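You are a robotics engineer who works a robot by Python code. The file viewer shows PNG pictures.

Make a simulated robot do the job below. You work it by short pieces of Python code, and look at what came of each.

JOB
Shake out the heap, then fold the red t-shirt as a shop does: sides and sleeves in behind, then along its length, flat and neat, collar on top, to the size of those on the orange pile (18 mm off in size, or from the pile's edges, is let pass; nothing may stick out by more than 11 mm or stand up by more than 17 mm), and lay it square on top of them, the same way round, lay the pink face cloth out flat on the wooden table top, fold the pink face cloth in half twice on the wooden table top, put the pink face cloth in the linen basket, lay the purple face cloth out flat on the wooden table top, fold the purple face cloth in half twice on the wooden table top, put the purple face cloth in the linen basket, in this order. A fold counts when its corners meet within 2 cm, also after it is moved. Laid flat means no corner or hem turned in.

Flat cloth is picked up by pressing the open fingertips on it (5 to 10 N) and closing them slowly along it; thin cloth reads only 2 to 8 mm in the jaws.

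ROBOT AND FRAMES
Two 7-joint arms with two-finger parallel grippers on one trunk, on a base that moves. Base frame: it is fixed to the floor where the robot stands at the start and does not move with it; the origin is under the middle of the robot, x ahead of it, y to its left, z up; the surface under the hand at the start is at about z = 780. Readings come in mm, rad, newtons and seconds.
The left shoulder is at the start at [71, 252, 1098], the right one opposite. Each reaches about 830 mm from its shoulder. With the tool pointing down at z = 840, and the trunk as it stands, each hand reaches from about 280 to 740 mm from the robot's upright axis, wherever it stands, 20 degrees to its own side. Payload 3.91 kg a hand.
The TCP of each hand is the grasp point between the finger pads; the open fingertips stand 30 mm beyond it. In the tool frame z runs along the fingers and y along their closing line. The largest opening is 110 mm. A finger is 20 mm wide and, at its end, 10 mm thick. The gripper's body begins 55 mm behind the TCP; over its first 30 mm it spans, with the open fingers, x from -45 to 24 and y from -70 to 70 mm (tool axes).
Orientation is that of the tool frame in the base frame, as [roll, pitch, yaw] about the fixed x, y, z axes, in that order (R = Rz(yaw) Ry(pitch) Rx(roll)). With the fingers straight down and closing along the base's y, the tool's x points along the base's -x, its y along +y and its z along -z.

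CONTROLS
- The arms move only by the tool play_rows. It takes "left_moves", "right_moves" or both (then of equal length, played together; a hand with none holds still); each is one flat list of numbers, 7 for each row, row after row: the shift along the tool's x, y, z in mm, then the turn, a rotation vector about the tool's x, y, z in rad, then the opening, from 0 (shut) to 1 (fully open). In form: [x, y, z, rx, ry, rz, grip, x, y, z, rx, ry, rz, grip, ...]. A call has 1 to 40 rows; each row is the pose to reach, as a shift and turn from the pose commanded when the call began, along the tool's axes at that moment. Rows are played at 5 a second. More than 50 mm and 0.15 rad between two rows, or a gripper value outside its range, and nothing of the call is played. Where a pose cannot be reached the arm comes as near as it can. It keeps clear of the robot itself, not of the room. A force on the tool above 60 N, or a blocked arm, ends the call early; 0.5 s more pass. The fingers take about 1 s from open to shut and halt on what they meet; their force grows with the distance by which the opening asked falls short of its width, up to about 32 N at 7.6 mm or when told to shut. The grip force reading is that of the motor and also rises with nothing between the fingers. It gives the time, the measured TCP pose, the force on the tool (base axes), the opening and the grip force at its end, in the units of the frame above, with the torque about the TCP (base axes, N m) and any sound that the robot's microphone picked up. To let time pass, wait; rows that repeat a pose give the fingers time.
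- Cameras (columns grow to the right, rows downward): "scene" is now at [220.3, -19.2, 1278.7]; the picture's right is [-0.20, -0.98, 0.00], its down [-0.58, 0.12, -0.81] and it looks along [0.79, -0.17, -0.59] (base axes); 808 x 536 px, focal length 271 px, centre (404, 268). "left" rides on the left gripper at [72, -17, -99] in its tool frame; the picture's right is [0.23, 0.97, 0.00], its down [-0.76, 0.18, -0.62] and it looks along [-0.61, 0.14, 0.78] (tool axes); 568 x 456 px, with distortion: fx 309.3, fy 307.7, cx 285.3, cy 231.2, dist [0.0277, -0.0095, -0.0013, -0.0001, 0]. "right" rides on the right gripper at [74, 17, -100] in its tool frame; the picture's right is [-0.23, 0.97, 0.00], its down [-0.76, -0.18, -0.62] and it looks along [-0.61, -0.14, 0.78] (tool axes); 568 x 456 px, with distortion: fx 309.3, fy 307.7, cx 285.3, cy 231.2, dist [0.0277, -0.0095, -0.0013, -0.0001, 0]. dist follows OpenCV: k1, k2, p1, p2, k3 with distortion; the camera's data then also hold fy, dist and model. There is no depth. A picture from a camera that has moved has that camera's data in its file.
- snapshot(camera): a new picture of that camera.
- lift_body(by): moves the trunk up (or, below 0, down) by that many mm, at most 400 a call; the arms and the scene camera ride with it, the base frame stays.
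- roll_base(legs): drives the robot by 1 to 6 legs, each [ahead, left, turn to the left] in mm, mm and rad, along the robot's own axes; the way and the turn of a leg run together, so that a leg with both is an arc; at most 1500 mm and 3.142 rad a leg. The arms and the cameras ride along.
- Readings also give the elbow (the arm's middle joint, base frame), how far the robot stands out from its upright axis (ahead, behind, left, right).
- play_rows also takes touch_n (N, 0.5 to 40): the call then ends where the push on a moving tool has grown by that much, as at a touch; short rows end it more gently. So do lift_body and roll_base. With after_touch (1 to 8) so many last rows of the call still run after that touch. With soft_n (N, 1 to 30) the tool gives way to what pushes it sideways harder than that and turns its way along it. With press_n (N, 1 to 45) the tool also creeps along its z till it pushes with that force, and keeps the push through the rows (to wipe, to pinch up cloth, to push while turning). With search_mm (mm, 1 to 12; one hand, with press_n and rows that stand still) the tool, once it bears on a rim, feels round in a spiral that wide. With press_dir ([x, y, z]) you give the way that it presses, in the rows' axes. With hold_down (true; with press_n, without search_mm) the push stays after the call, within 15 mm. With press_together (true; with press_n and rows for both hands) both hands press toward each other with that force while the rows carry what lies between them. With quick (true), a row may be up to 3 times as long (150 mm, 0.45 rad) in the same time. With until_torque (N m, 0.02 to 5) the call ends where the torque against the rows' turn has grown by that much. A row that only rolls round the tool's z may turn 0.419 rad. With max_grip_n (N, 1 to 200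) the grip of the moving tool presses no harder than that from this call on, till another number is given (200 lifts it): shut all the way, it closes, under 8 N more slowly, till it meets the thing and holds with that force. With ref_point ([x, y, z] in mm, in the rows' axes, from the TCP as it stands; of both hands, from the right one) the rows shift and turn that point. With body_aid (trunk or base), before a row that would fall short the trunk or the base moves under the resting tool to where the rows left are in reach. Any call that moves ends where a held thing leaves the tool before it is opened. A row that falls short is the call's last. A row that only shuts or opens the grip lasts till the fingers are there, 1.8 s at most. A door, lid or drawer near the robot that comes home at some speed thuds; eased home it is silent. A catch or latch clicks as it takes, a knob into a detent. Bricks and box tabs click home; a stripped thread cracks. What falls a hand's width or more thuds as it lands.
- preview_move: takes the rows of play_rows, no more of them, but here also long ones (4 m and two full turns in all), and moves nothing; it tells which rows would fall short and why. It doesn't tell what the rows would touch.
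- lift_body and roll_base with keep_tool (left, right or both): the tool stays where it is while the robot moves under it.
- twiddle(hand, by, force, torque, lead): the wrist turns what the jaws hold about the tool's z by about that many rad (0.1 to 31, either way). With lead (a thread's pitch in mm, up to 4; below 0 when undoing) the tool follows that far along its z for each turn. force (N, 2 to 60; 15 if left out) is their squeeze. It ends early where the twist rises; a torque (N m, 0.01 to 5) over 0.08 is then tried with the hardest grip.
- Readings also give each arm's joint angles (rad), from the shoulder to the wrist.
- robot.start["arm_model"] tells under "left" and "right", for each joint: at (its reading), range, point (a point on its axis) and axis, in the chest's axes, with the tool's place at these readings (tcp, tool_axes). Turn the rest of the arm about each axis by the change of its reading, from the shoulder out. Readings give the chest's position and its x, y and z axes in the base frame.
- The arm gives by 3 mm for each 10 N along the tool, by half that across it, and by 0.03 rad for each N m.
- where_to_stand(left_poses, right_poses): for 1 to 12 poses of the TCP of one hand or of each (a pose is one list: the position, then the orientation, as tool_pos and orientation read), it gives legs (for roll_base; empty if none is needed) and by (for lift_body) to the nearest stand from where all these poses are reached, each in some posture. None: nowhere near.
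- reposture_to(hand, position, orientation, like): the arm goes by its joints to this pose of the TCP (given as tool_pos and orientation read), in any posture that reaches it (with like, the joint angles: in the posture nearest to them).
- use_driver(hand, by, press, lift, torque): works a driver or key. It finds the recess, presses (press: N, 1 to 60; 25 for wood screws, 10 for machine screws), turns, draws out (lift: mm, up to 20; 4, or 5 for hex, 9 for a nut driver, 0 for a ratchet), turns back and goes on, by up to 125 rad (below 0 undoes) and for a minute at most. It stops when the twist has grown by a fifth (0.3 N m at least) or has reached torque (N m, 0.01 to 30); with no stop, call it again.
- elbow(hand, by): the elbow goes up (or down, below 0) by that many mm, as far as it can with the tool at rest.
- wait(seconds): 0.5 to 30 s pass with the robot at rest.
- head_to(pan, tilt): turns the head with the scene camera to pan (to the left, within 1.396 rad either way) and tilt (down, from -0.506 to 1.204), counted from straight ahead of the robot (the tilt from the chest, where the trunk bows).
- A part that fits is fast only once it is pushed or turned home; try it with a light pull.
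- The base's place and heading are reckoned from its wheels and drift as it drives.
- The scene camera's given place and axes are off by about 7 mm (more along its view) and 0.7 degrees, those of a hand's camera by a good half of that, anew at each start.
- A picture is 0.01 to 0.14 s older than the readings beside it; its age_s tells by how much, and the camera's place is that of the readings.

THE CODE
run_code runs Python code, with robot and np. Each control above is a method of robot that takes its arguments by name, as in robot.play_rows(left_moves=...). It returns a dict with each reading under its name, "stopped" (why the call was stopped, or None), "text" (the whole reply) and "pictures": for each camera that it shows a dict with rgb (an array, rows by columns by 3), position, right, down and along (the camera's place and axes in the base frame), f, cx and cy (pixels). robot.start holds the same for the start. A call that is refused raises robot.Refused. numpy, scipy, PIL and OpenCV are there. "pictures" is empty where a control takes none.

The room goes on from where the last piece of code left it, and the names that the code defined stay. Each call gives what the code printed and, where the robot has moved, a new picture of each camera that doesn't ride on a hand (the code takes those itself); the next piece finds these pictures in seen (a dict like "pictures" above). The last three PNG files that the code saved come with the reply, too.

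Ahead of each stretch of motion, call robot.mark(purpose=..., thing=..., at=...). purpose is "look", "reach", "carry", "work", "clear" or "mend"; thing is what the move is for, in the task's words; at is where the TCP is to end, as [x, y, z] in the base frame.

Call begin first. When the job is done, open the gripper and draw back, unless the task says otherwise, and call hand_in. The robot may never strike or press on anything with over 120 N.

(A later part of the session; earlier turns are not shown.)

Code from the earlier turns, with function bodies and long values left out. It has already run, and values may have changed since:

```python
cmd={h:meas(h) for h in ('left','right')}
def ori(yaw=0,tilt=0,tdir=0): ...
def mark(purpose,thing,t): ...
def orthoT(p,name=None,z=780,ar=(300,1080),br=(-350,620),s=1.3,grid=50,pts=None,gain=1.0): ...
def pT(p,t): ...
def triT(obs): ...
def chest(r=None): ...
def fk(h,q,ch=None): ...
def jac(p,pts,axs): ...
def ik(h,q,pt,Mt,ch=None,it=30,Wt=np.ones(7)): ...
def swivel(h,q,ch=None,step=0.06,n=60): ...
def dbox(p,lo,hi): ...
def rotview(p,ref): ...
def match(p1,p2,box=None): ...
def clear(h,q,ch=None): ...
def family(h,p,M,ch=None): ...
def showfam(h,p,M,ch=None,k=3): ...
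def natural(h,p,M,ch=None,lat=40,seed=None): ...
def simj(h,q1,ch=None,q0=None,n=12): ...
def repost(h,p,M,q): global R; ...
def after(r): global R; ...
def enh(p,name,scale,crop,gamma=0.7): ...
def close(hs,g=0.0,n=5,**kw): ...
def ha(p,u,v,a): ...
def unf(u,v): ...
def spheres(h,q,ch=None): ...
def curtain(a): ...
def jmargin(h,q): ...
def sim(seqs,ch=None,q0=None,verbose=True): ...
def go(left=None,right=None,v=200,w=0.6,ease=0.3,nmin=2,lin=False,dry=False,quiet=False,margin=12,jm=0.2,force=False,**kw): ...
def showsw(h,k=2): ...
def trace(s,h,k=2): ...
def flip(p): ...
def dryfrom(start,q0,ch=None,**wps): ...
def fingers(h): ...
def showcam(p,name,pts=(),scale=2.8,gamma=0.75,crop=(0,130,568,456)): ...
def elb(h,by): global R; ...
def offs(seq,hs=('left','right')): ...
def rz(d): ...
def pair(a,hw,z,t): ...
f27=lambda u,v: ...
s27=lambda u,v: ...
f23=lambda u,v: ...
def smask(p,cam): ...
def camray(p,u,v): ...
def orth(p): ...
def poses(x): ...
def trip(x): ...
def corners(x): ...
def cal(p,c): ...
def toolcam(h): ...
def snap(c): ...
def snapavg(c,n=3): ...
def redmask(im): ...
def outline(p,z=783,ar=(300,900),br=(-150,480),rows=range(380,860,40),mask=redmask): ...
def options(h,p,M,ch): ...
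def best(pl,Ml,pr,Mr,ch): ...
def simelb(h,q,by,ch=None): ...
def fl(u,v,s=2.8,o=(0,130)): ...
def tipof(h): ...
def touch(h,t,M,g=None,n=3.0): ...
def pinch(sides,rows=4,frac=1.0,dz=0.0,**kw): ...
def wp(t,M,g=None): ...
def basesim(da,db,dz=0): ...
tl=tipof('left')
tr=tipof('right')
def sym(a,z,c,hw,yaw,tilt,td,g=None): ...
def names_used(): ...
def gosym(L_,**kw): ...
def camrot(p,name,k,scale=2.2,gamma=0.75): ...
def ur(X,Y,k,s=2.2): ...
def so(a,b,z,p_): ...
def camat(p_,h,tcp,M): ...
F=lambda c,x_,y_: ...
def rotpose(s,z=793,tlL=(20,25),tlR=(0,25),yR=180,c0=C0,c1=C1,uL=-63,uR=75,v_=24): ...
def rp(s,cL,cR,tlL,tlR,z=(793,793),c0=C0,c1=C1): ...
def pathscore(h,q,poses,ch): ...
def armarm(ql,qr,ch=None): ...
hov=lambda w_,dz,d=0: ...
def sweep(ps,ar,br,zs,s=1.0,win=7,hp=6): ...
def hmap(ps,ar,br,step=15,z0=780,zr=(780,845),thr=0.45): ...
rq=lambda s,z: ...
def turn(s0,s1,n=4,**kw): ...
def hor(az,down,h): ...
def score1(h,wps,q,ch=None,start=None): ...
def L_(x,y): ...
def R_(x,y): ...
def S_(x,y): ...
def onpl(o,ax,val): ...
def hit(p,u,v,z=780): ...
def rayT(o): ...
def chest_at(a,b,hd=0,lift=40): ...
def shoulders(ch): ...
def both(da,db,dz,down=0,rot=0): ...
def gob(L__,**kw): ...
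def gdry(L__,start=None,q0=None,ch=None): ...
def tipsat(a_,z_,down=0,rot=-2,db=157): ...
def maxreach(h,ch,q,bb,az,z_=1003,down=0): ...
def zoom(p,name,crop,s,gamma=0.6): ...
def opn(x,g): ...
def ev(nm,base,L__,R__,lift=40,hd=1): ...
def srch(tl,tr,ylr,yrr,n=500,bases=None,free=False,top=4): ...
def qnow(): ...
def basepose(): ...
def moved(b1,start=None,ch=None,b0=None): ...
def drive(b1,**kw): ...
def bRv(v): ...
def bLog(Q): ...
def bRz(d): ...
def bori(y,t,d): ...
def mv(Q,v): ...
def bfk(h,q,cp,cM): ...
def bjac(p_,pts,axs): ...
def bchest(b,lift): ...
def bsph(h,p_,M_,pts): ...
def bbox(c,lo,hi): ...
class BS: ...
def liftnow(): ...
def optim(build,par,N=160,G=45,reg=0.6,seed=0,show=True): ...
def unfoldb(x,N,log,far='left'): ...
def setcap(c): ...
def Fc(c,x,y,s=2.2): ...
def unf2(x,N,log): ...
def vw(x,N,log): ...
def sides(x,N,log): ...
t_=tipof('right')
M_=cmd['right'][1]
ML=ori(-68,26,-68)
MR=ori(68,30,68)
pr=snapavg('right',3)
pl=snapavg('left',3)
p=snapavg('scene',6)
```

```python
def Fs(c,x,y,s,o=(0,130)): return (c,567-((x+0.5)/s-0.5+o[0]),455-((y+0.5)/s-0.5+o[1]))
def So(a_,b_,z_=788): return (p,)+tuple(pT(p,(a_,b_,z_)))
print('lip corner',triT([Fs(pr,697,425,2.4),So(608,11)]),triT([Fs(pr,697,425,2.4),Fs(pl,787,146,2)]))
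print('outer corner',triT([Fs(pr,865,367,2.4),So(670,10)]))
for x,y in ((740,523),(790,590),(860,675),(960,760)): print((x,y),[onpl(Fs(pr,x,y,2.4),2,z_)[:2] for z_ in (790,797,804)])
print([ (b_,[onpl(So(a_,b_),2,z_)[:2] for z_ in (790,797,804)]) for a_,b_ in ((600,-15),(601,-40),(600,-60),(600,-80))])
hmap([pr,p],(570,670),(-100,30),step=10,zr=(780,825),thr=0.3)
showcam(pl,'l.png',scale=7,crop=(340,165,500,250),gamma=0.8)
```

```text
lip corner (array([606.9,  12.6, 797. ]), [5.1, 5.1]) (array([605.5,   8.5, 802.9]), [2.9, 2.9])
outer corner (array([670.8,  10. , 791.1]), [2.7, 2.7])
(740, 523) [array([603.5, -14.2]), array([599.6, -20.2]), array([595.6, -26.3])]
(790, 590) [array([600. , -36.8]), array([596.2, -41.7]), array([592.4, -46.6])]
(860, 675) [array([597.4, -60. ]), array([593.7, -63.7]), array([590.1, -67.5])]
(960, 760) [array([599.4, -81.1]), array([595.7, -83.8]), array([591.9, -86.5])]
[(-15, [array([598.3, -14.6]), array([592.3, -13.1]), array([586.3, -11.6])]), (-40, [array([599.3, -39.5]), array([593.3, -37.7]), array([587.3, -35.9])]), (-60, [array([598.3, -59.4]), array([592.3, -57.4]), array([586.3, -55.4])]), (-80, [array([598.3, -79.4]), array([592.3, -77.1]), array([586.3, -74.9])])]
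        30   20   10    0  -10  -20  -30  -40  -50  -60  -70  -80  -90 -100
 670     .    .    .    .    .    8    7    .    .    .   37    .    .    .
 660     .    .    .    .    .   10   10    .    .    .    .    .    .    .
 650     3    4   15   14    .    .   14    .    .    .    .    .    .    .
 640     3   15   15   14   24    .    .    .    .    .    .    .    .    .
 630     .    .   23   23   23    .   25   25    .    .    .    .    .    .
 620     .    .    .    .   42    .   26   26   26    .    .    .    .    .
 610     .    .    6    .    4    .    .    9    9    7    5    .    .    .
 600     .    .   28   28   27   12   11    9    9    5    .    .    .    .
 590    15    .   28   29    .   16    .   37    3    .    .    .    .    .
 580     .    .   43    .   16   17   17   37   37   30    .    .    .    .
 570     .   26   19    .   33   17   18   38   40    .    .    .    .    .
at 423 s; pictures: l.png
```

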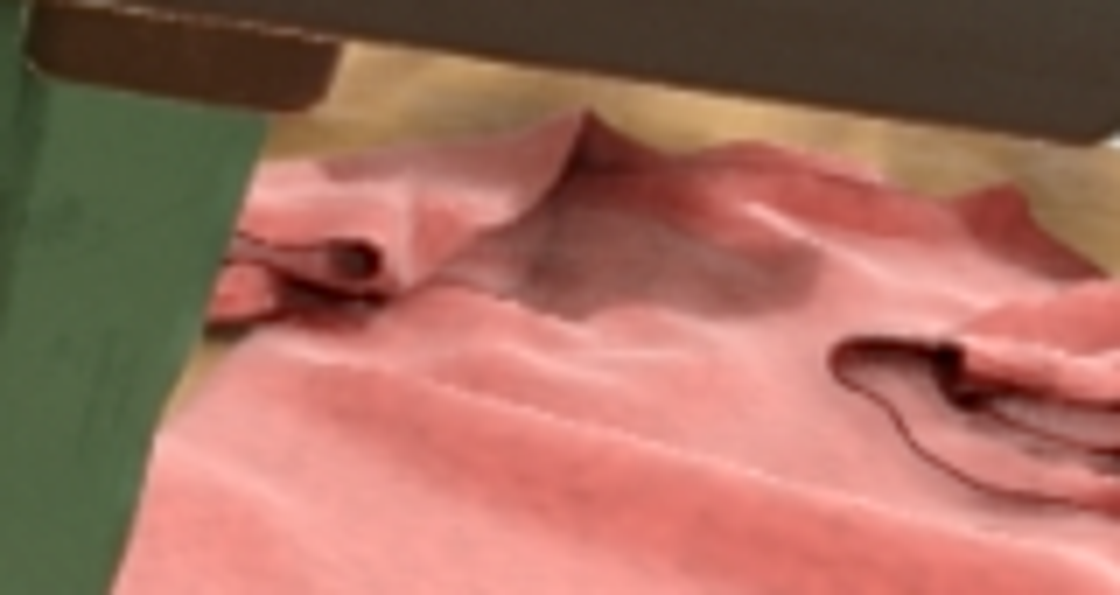

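```python
mark('mend','red t-shirt',(600,120,815))
ML=ori(-72,26,-72); MR=ori(72,28,72)
go(left=[wp((596,273,800),ML,0.32)],right=[wp((605,-28,812),MR,0.32)],v=80,quiet=True,margin=5)
touch('left',(596,273,776),ML,n=4); touch('right',(605,-28,782),MR,n=2.5)
pinch({'left':-1,'right':-1},rows=5,quiet=True)
tl=tipof('left'); tr=tipof('right'); print(tl,tr)
go(left=[wp(tl+[-2,0,22],ML,0)],right=[wp(tr+[2,-6,45],MR,0)],v=60,margin=5)
pr=snapavg('right',3); showcam(pr,'r.png',scale=2.2,gamma=0.9); pl=snapavg('left',3); showcam(pl,'l.png',scale=2.2,gamma=0.9)
```

```text
sim left ikerr 0.2 jm 0.2 j4 {} q [ 1.28  0.07 -0.46  0.4   0.87 -1.22 -1.27] elb [ 270.  383. 1081.]
  sim right ikerr 0.2 jm 0.1 j4 {} q [ 1.36  0.09 -0.74  0.3   1.19 -1.16 -1.3 ] elb [ 280. -141. 1101.]
  arm-arm 295
Traceback (most recent call last):
  File "code205", line 3, in <module>
    go(left=[wp((596,273,800),ML,0.32)],right=[wp((605,-28,812),MR,0.32)],v=80,quiet=True,margin=5)
    ~~^^^^^^^^^^^^^^^^^^^^^^^^^^^^^^^^^^^^^^^^^^^^^^^^^^^^^^^^^^^^^^^^^^^^^^^^^^^^^^^^^^^^^^^^^^^^^
  File "code30", line 35, in go
    if jw<jm: sim(s); raise RuntimeError('joint margin %.2f'%jw)
                      ^^^^^^^^^^^^^^^^^^^^^^^^^^^^^^^^^^^^^^^^^^
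RuntimeError: joint margin 0.10
at 423 s; pictures: scene
```

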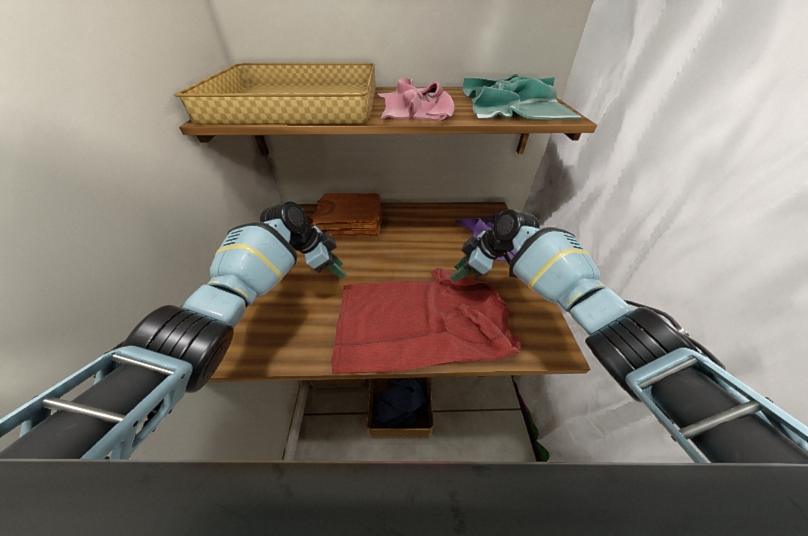

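```python
mark('mend','red t-shirt',(600,120,815))
after(robot.lift_body(by=-26))
ML=ori(-70,26,-70); MR=ori(68,30,68)
go(left=[wp((596,273,800),ML,0.32)],right=[wp((605,-28,812),MR,0.32)],v=70,margin=5)
touch('left',(596,273,776),ML,n=4); touch('right',(605,-28,782),MR,n=2.5)
pinch({'left':-1,'right':-1},rows=5,quiet=True)
tl=tipof('left'); tr=tipof('right'); print(tl,tr)
go(left=[wp(tl+[-2,0,22],ML,0)],right=[wp(tr+[2,-6,45],MR,0)],v=60,margin=5)
pr=snapavg('right',3); showcam(pr,'r.png',scale=2.2,gamma=0.9); pl=snapavg('left',3); showcam(pl,'l.png',scale=2.2,gamma=0.9)
```

```text
t 423.9 stopped None
  left [591.5 302.8 854.7] z [ 0.17 -0.4  -0.9 ] y [0.93 0.38 0.  ] w 35.0 gf 0.0 F [ 0.7 -0.3 -0.3] elb [ 255.  423. 1009.] q [ 1.2   0.18 -0.38  0.92  0.78 -1.47 -1.  ]
  right [584.  -40.2 856.2] z [ 0.19  0.46 -0.87] y [-0.93  0.37 -0.  ] w 35.5 gf 0.1 F [ 0.3 -0.1  0. ] elb [ 249. -200. 1006.] q [ 1.18  0.25 -0.53  1.    0.96 -1.38 -0.92]
base [-55.55 119.96] -0.004 [700.0, 280.0, 370.0, 390.0] chest [ -32.09  120.61 1208.2 ] [ 0.94  0.   -0.33] [-458.0, 56.0]
  sim left ikerr 0.2 jm 0.54 j2 {} q [ 1.21  0.14 -0.4   0.81  0.78 -1.39 -1.07] elb [ 258.  408. 1010.]
  sim right ikerr 0.1 jm 0.61 j2 {} q [ 1.23  0.21 -0.53  0.83  0.97 -1.31 -1.01] elb [ 260. -185. 1017.]
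  arm-arm 292
left joints allow a turn about the tool's z of: [1.92, -4.538]|right joints allow a turn about the tool's z of: [4.363, -2.094]|stops so far: 6
t 425.2 stopped None
  left [591.6 284.9 826.2] z [ 0.15 -0.41 -0.9 ] y [ 0.94  0.34 -0.  ] w 35.0 gf 0.0 F [ 0.2 -0.3 -0.3] elb [ 258.  407. 1010.] q [ 1.21  0.14 -0.4   0.81  0.78 -1.39 -1.06]
  right [599.  -40.9 837.3] z [ 0.18  0.46 -0.87] y [-0.93  0.37  0.  ] w 35.5 gf 0.1 F [0.3 0.3 0.2] elb [ 261. -184. 1017.] q [ 1.24  0.21 -0.53  0.83  0.97 -1.31 -1.01]
left joints allow a turn about the tool's z of: [1.92, -4.363]|stops so far: 6|stopped in row 4 (left hand): the force on the tool changed by as much as was asked; the commanded pose now lies on the row's line, as far along as the tool got
left touch at [596.63 272.69 788.14] F [ 0.4 -0.4  0.7] True
right joints allow a turn about the tool's z of: [4.363, -1.92]|stops so far: 6|stopped in row 6 (right hand): the force on the tool changed by as much as was asked; the commanded pose now lies on the row's line, as far along as the tool got
right touch at [604.72 -26.93 793.32] F [0.3 0.2 1.9] True
left joints allow a turn about the tool's z of: [2.094, -4.538]|right joints allow a turn about the tool's z of: [4.363, -1.92]|stops so far: 6
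[581.5  267.18 788.14] [619.65 -32.96 793.32]
  sim left ikerr 0.1 jm 0.55 j6 {'table': (72, 'cam')} q [ 1.14  0.16 -0.4   0.98  0.78 -1.46 -0.99] elb [244. 416. 993.]
  sim right ikerr 0.2 jm 0.4 j4 {'table': (69, 'cam')} q [ 1.32  0.2  -0.52  0.74  0.98 -1.34 -1.04] elb [ 275. -183. 1040.]
  arm-arm 294
left joints allow a turn about the tool's z of: [2.094, -4.363]|right joints allow a turn about the tool's z of: [4.363, -1.92]|stops so far: 6
t 431.5 stopped None
  left [575.4 279.7 837.3] z [ 0.15 -0.41 -0.9 ] y [ 0.94  0.34 -0.  ] w 3.5 gf 3.9 F [ 0.2 -0.6 -0.5] elb [244. 416. 994.] q [ 1.14  0.16 -0.4   0.98  0.78 -1.46 -0.99]
  right [616.2 -53.3 863.6] z [ 0.19  0.46 -0.87] y [-0.93  0.37 -0.  ] w 2.8 gf 31.9 F [ 0.1  0.3 -0.1] elb [ 275. -183. 1039.] q [ 1.31  0.2  -0.52  0.74  0.98 -1.34 -1.05]
at 432 s; pictures: scene, r.png, l.png
```

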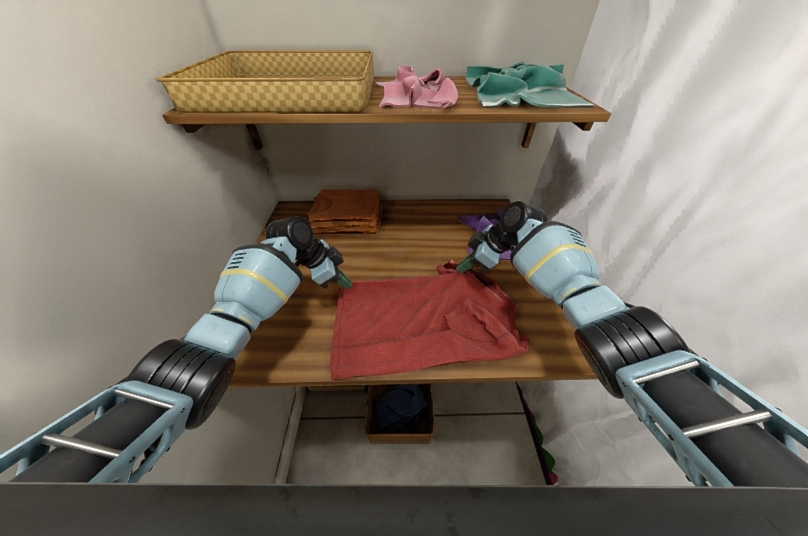

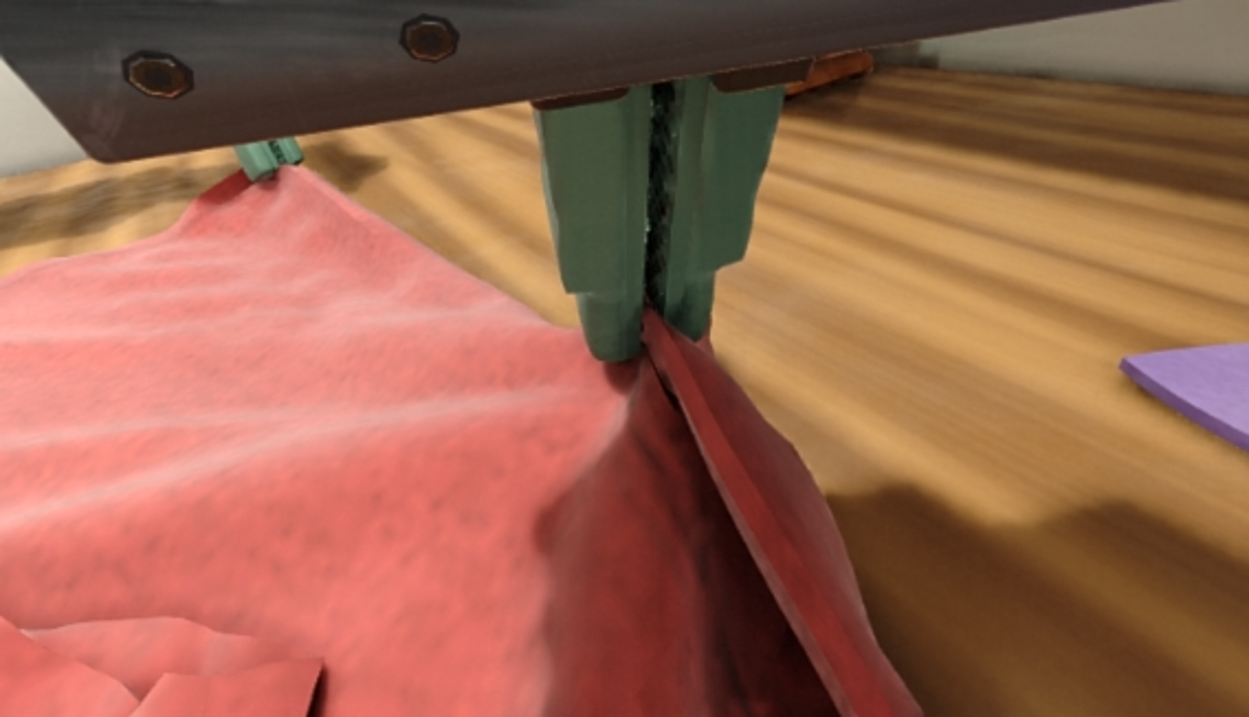

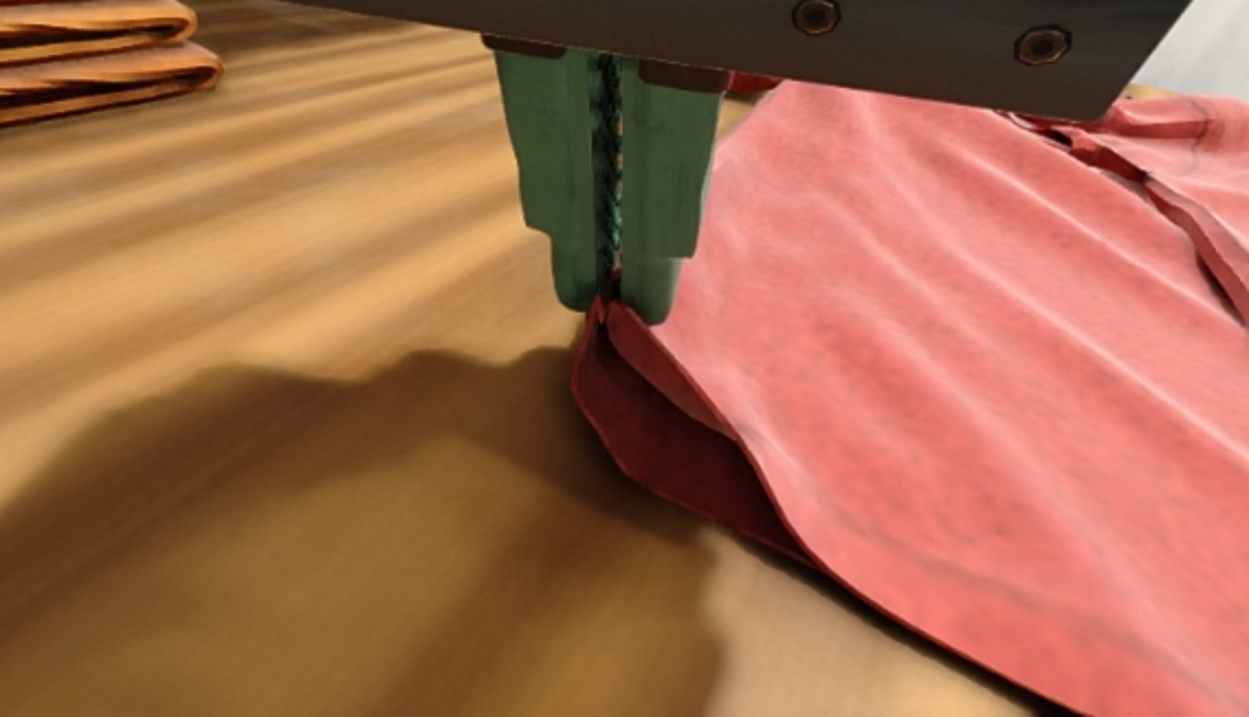

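```python
mark('mend','red t-shirt',(632,-58,845))
go(right=[wp((634,-45,824),MR,0),wp((640,-47,820),MR,0.17),wp((641,-48,815),MR,0.17)],v=35,margin=5)
pr=snapavg('right',3); showcam(pr,'r.png',scale=2.4,gamma=0.8)
p=snapavg('scene',6); zoom(p,'s.png',(420,235,540,330),9,0.7)
```

```text
sim right ikerr 1.2 jm 0.01 j4 {} q [ 1.51  0.08 -0.5   0.21  1.02 -1.18 -1.32] elb [ 304. -143. 1097.]
  sim right ikerr 1.2 jm 0.01 j4 {} q [ 1.51  0.08 -0.5   0.21  1.02 -1.18 -1.32] elb [ 304. -143. 1097.]
Traceback (most recent call last):
  File "code207", line 2, in <module>
    go(right=[wp((634,-45,824),MR,0),wp((640,-47,820),MR,0.17),wp((641,-48,815),MR,0.17)],v=35,margin=5)
    ~~^^^^^^^^^^^^^^^^^^^^^^^^^^^^^^^^^^^^^^^^^^^^^^^^^^^^^^^^^^^^^^^^^^^^^^^^^^^^^^^^^^^^^^^^^^^^^^^^^^
  File "code30", line 35, in go
    if jw<jm: sim(s); raise RuntimeError('joint margin %.2f'%jw)
                      ^^^^^^^^^^^^^^^^^^^^^^^^^^^^^^^^^^^^^^^^^^
RuntimeError: joint margin 0.01
at 432 s; pictures: scene
```

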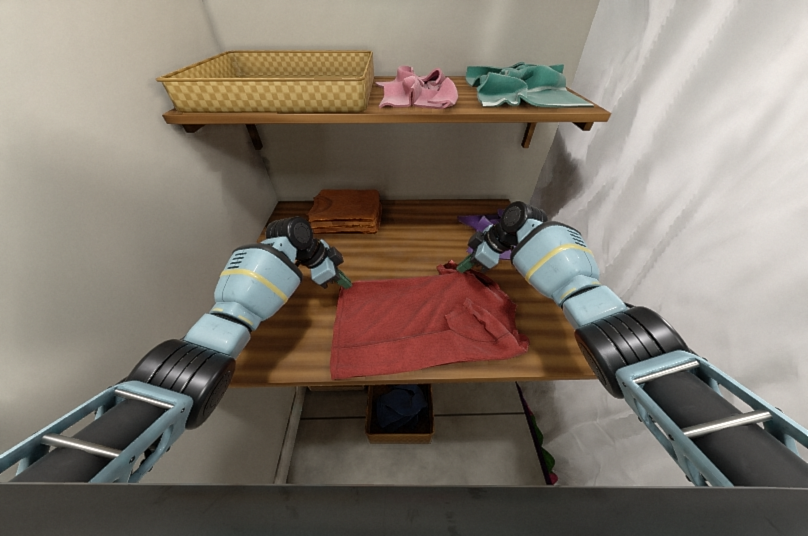

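```python
mark('mend','red t-shirt',(628,-60,840))
MR=ori(62,33,48)
go(right=[wp((633,-45,825),MR,0),wp((639,-48,821),MR,0.17),wp((640,-48,816),MR,0.17)],v=35,w=0.4,margin=5)
pr=snapavg('right',3); showcam(pr,'r.png',scale=2.4,gamma=0.8)
p=snapavg('scene',6); zoom(p,'s.png',(420,235,540,330),9,0.7)
```

```text
sim right ikerr 0.2 jm 0.58 j4 {} q [ 1.21  0.22 -0.52  0.86  0.88 -1.15 -0.93] elb [ 256. -190. 1012.]
right joints allow a turn about the tool's z of: [4.538, -2.094]|stops so far: 6
t 433.2 stopped None
  left [575.3 279.6 837.1] z [ 0.15 -0.41 -0.9 ] y [ 0.94  0.34 -0.  ] w 3.5 gf 3.9 F [ 0.4 -0.4 -0.5] elb [244. 416. 994.] q [ 1.14  0.16 -0.4   0.98  0.78 -1.46 -0.99]
  right [629.  -60.6 841.2] z [ 0.37  0.41 -0.84] y [-0.86  0.5  -0.13] w 18.2 gf 0.1 F [0. 0. 0.] elb [ 256. -190. 1012.] q [ 1.21  0.22 -0.51  0.86  0.88 -1.15 -0.93]
at 433 s; pictures: scene, r.png, s.png
```

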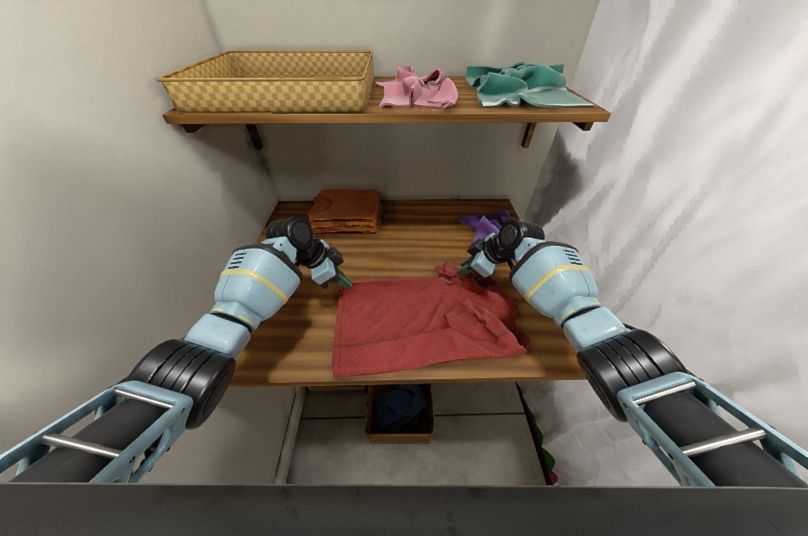

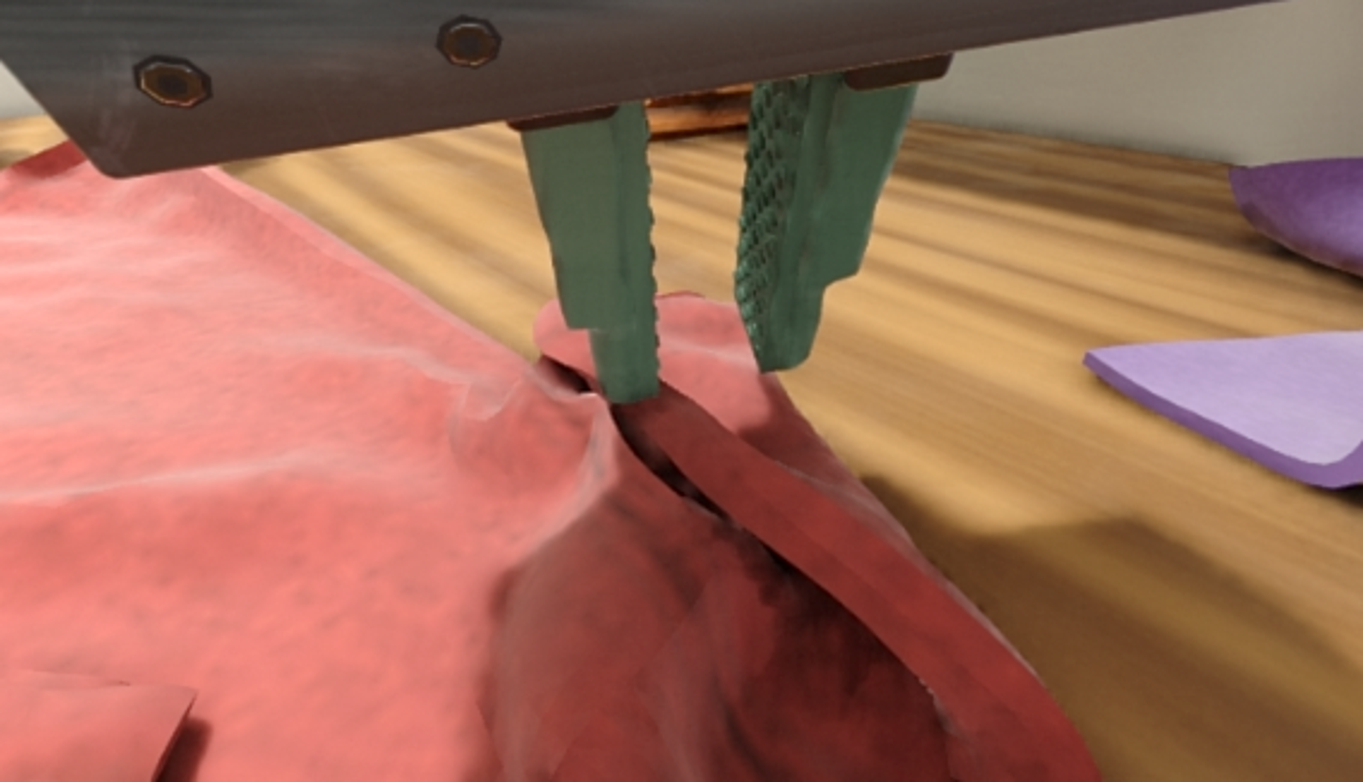

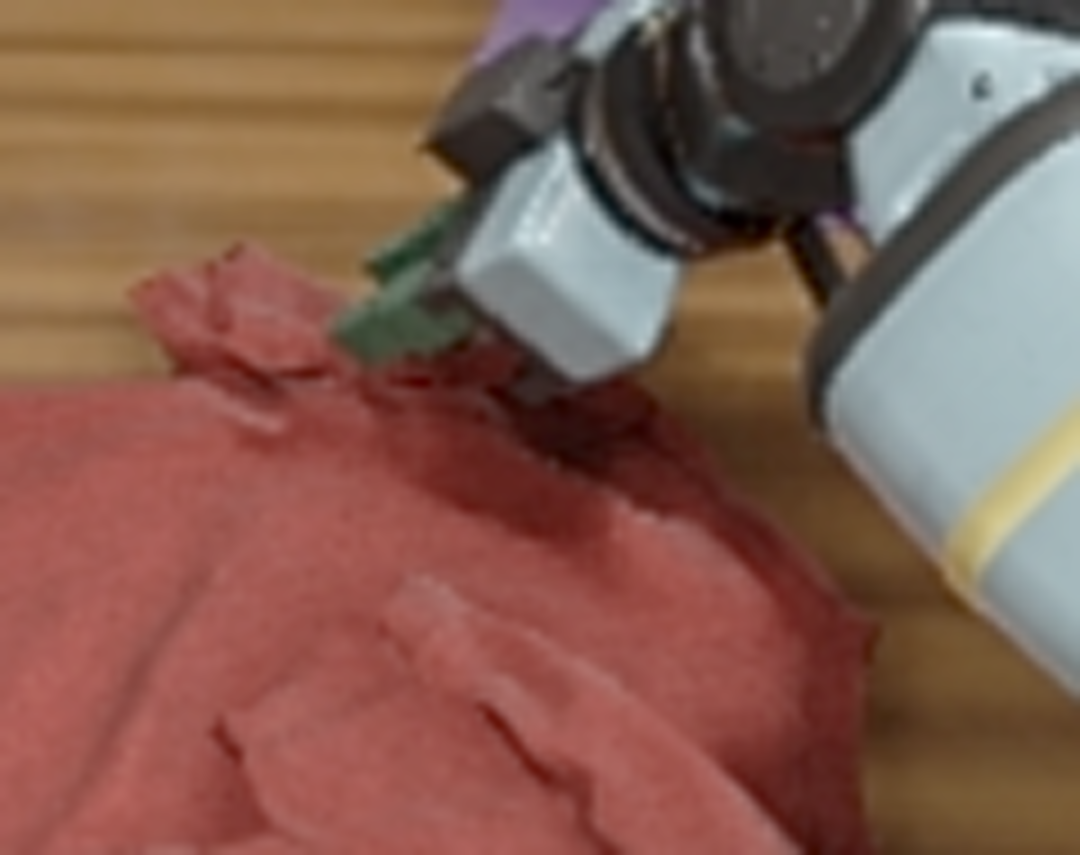

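```python
for nm,(x,y) in dict(gap0=(560,370),gap1=(640,440),gap2=(700,505),gap3=(860,625),ridge=(740,445),fold1=(790,395),fold2=(900,520),fold3=(1030,665),end=(680,295)).items(): print(nm,[onpl(Fs(pr,x,y,2.4),2,z_)[:2] for z_ in (785,795,805)])
orthoT(p,'o.png',z=795,s=5,ar=(540,720),br=(-170,60),grid=20,gain=1.6)
orthoT(pr,'o2.png',z=795,s=5,ar=(540,720),br=(-170,60),grid=20,gain=1.0)
pl=snapavg('left',3); showcam(pl,'l.png',scale=4,crop=(260,130,520,260),gamma=0.8)
```

```text
gap0 [array([641.9,   3.7]), array([632.4, -11.8]), array([623. , -27.2])]
gap1 [array([638.2, -34.2]), array([629.1, -45.7]), array([620.1, -57.3])]
gap2 [array([633.7, -58.5]), array([625.1, -67.5]), array([616.5, -76.5])]
gap3 [array([633.6, -95.3]), array([ 625. , -100.5]), array([ 616.4, -105.7])]
ridge [array([653.6, -49.9]), array([642.9, -59.8]), array([632.2, -69.7])]
fold1 [array([677.8, -43.5]), array([664.6, -54. ]), array([651.4, -64.6])]
fold2 [array([659.3, -86. ]), array([648.1, -92.1]), array([636.8, -98.3])]
fold3 [array([ 646.8, -115.8]), array([ 636.8, -118.9]), array([ 626.8, -121.9])]
end [array([697.9,  19.9]), array([682.6,   2.8]), array([667.4, -14.4])]
at 433 s; pictures: o.png, o2.png, l.png
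```

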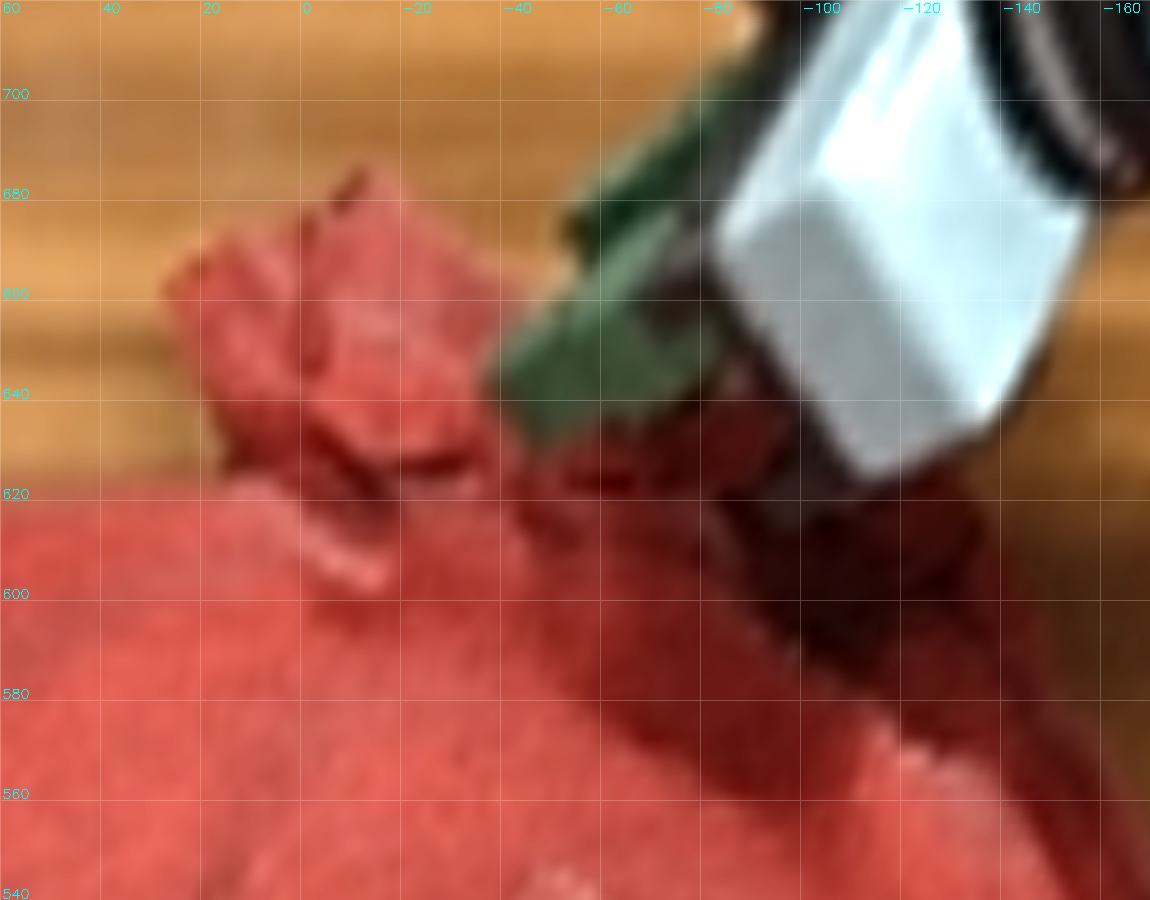

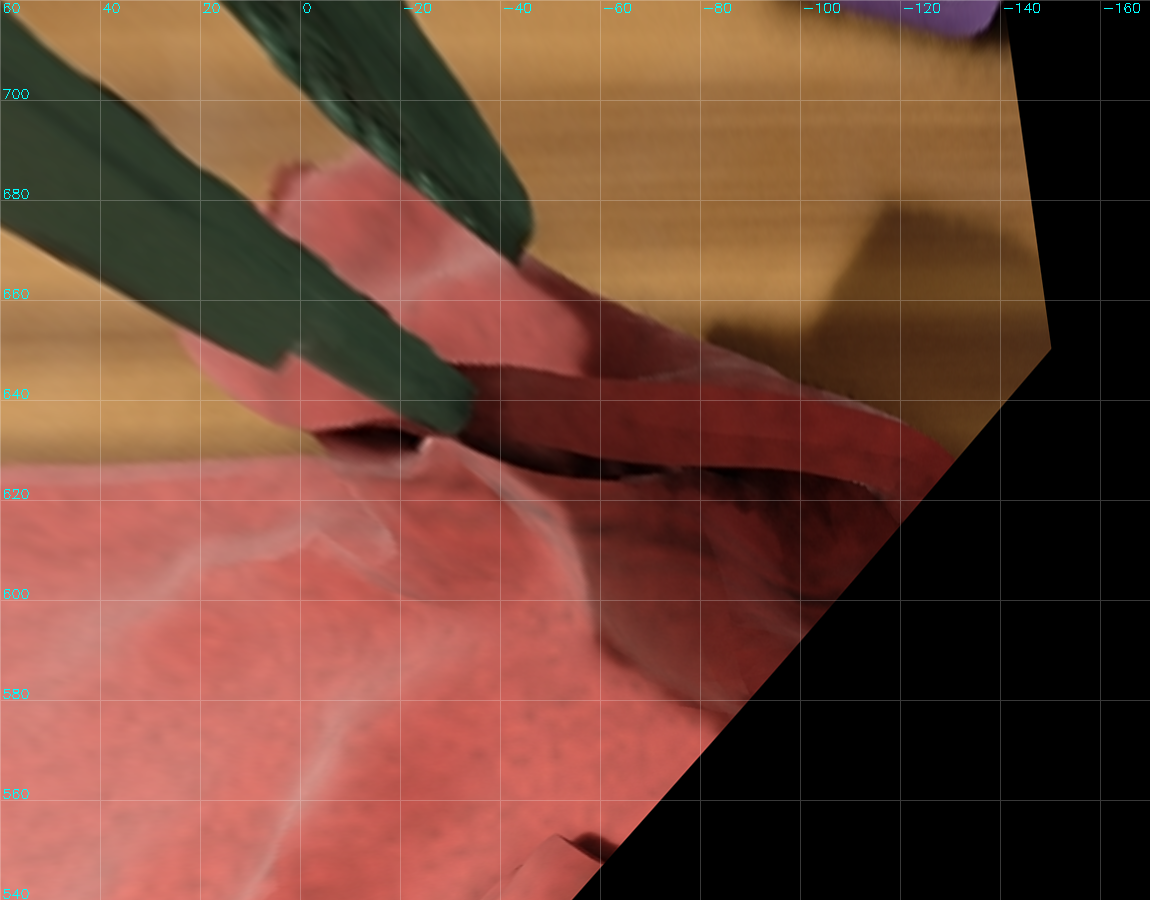

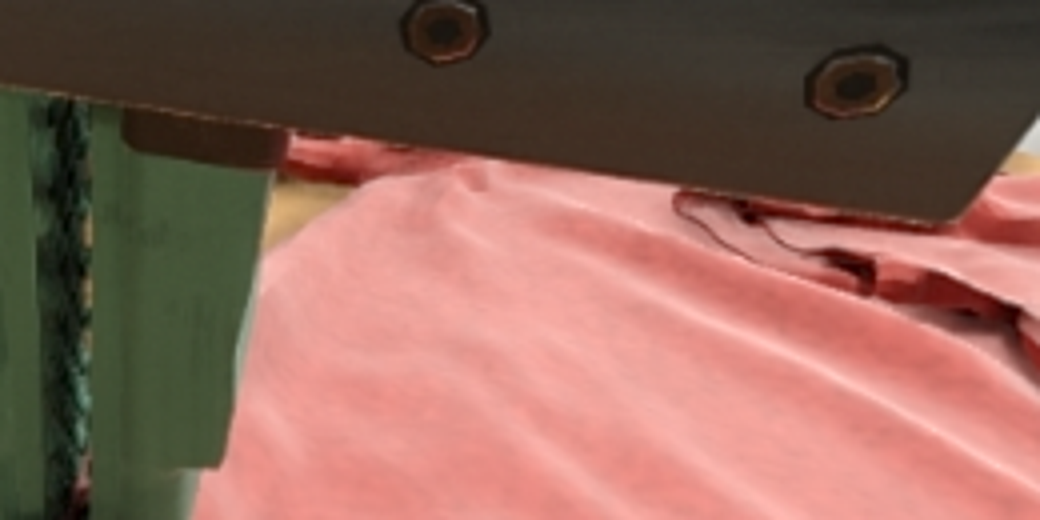

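```python
mark('mend','red t-shirt',(685,-95,830))
MP=ori(70,40,18)
pth=[wp((618,-58,822),MP,0.0),wp((611,-60,800),MP,0),wp((630,-63,797),MP,0),wp((670,-72,796),MP,0),wp((703,-82,795),MP,0),wp((700,-84,830),MP,0.2)]
go(right=pth,v=60,dry=True);
```

```text
sim right ikerr 0.1 jm 0.42 j4 {'table': (52, 'body')} q [ 1.26  0.23 -0.63  0.8   0.67 -0.87 -0.98] elb [ 264. -189. 1024.]
18 rows: every row is in reach
at 433 s; pictures: scene
```

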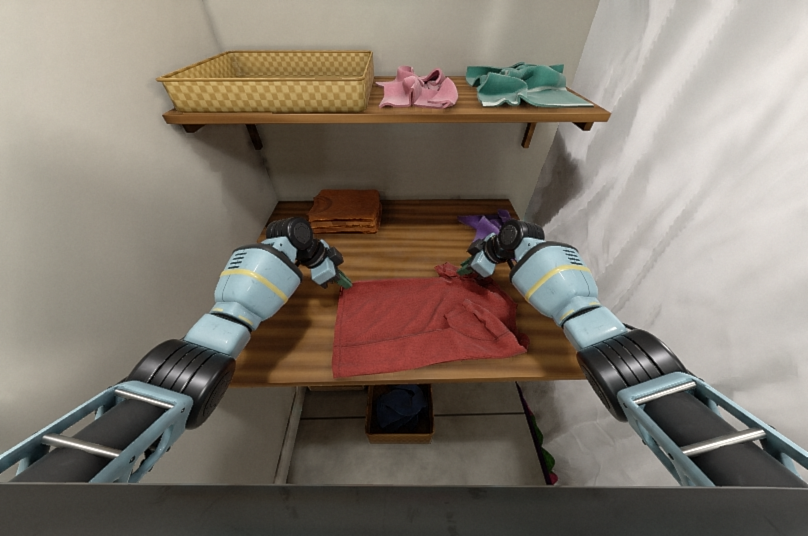

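```python
go(right=pth[:4],v=55,margin=5)
pr=snapavg('right',3); showcam(pr,'r.png',scale=2.4,gamma=0.8)
p=snapavg('scene',6); zoom(p,'s.png',(420,235,540,370),8,0.7)
```

```text
sim right ikerr 0.2 jm 0.64 j2 {'table': (53, 'body')} q [ 1.14  0.26 -0.64  0.94  0.6  -0.86 -0.89] elb [ 239. -198.  992.]
right joints allow a turn about the tool's z of: [4.363, -2.443]|stops so far: 6
t 436.9 stopped None
  left [575.2 279.6 837.1] z [ 0.15 -0.41 -0.9 ] y [ 0.94  0.34 -0.  ] w 3.5 gf 3.9 F [ 0.4 -0.6 -0.3] elb [244. 416. 994.] q [ 1.14  0.16 -0.4   0.98  0.78 -1.46 -0.99]
  right [651.3 -77.7 818.6] z [ 0.61  0.2  -0.77] y [-0.77  0.4  -0.5 ] w 0.0 gf 24.7 F [-0.3 -0.2  1.2] elb [ 240. -197.  992.] q [ 1.14  0.25 -0.63  0.94  0.6  -0.86 -0.9 ]
at 437 s; pictures: scene, r.png, s.png
```

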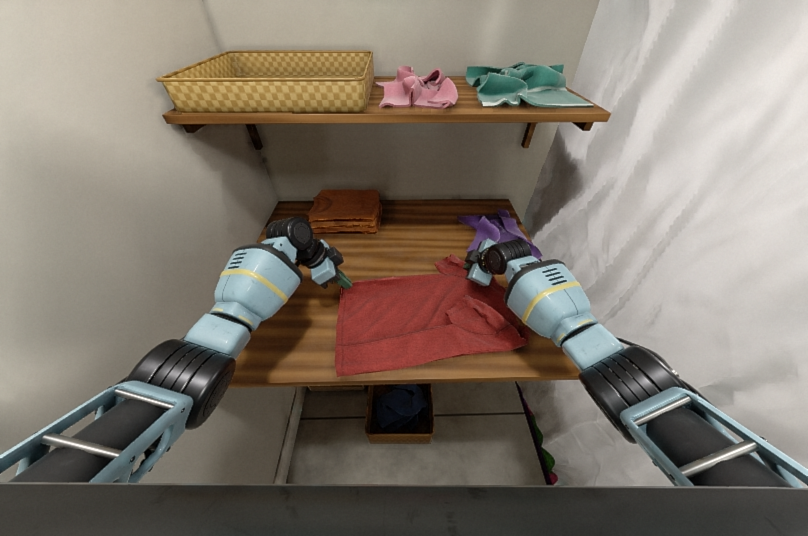

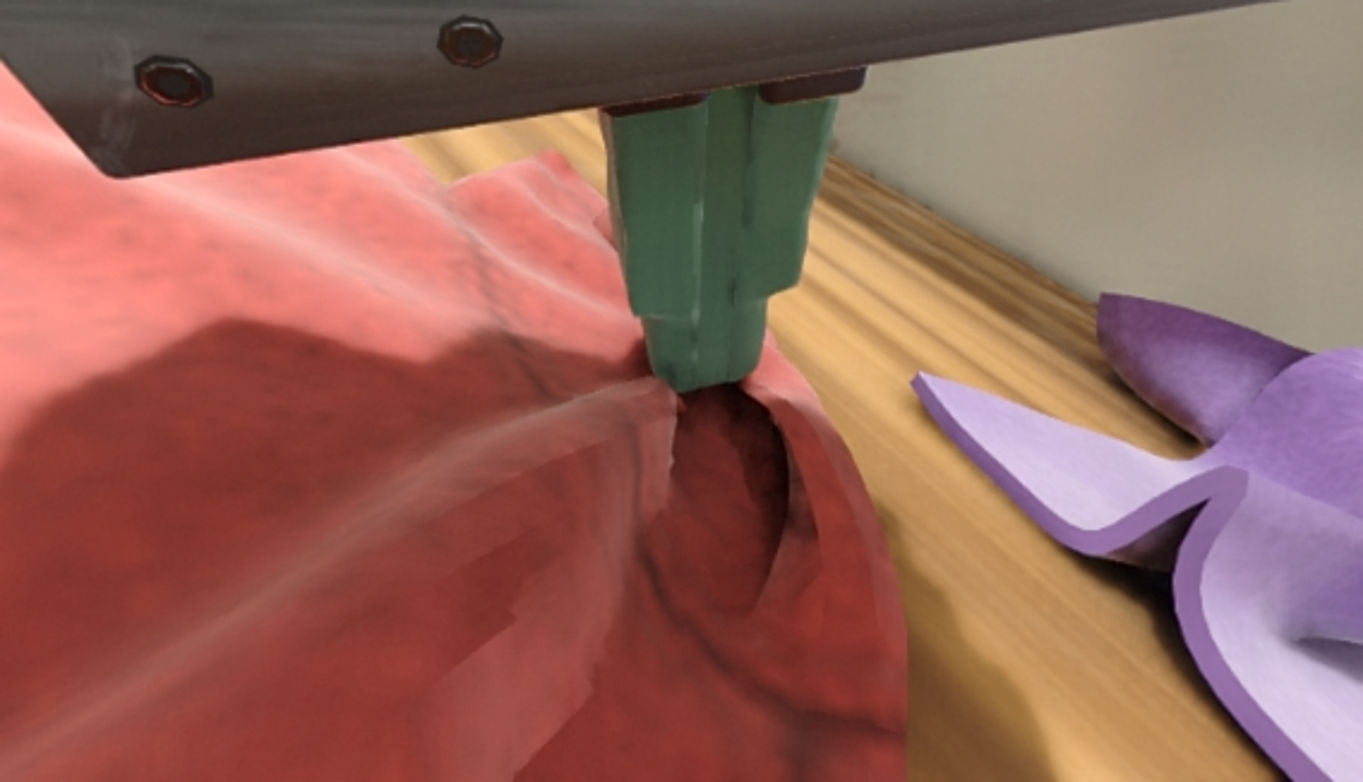

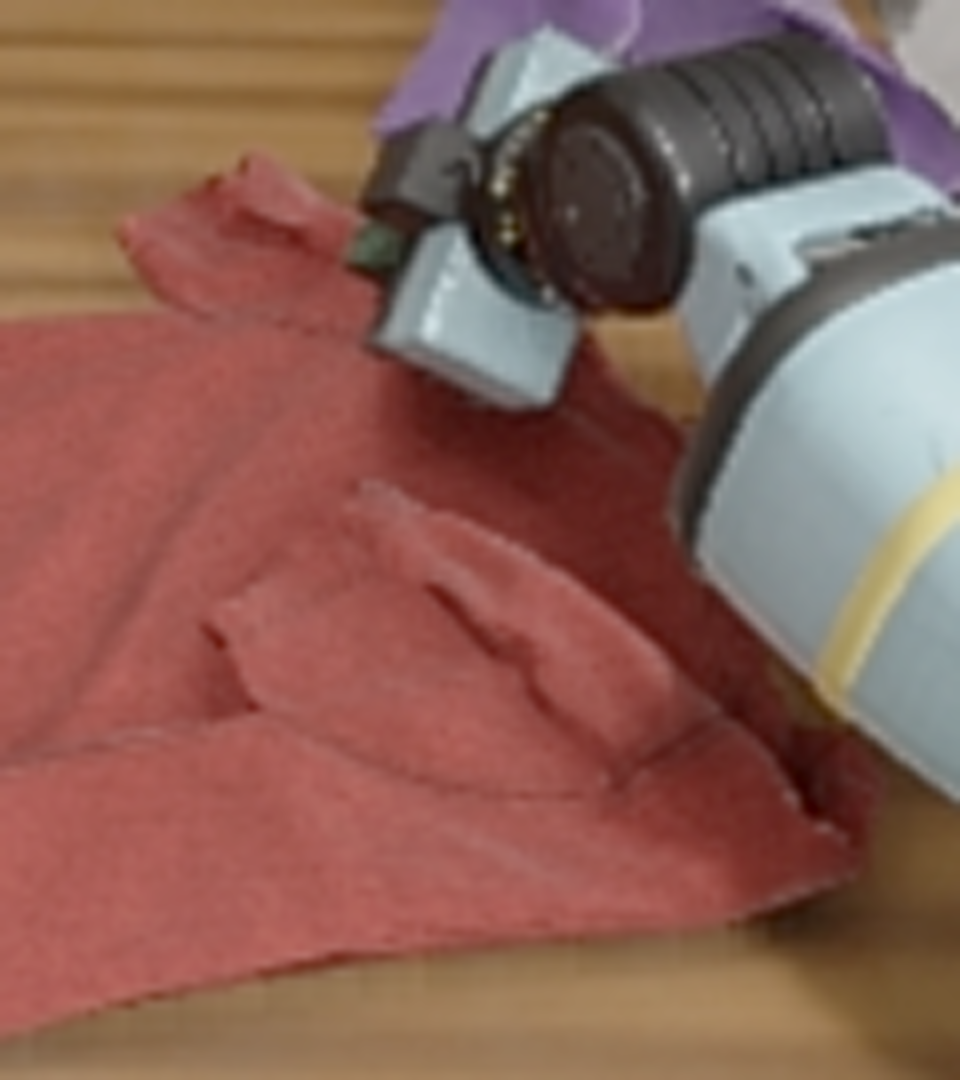

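```python
mark('mend','red t-shirt',(675,-85,870))
go(right=[wp((674,-73,802),MP,0),wp((690,-76,802),MP,0),wp((708,-80,803),MP,0),wp((706,-76,830),MP,0.1),wp((692,-64,850),ori(60,40,35),0.3)],v=55,margin=5)
pr=snapavg('right',3); showcam(pr,'r.png',scale=2.4,gamma=0.8)
p=snapavg('scene',6); orthoT(p,'o.png',z=788,s=2.2,ar=(300,780),br=(-220,330),grid=20,gain=1.3);
```

```text
sim right ikerr 0.2 jm 0.39 j4 {'table': (57, 'body')} q [ 1.29  0.21 -0.51  0.75  0.85 -0.98 -0.96] elb [ 270. -185. 1033.]
right joints allow a turn about the tool's z of: [4.363, -2.094]|stops so far: 6
t 439.4 stopped None
  left [575.3 279.6 837. ] z [ 0.15 -0.41 -0.9 ] y [ 0.94  0.34 -0.  ] w 3.5 gf 4.3 F [ 0.3 -0.6 -0.5] elb [244. 416. 994.] q [ 1.14  0.16 -0.4   0.98  0.78 -1.46 -0.99]
  right [675.6 -74.9 871.9] z [ 0.52  0.37 -0.77] y [-0.78  0.56 -0.27] w 33.2 gf 0.0 F [ 0.2  0.3 -0.4] elb [ 270. -184. 1032.] q [ 1.29  0.2  -0.5   0.76  0.84 -0.99 -0.96]
at 439 s; pictures: scene, r.png, o.png
```

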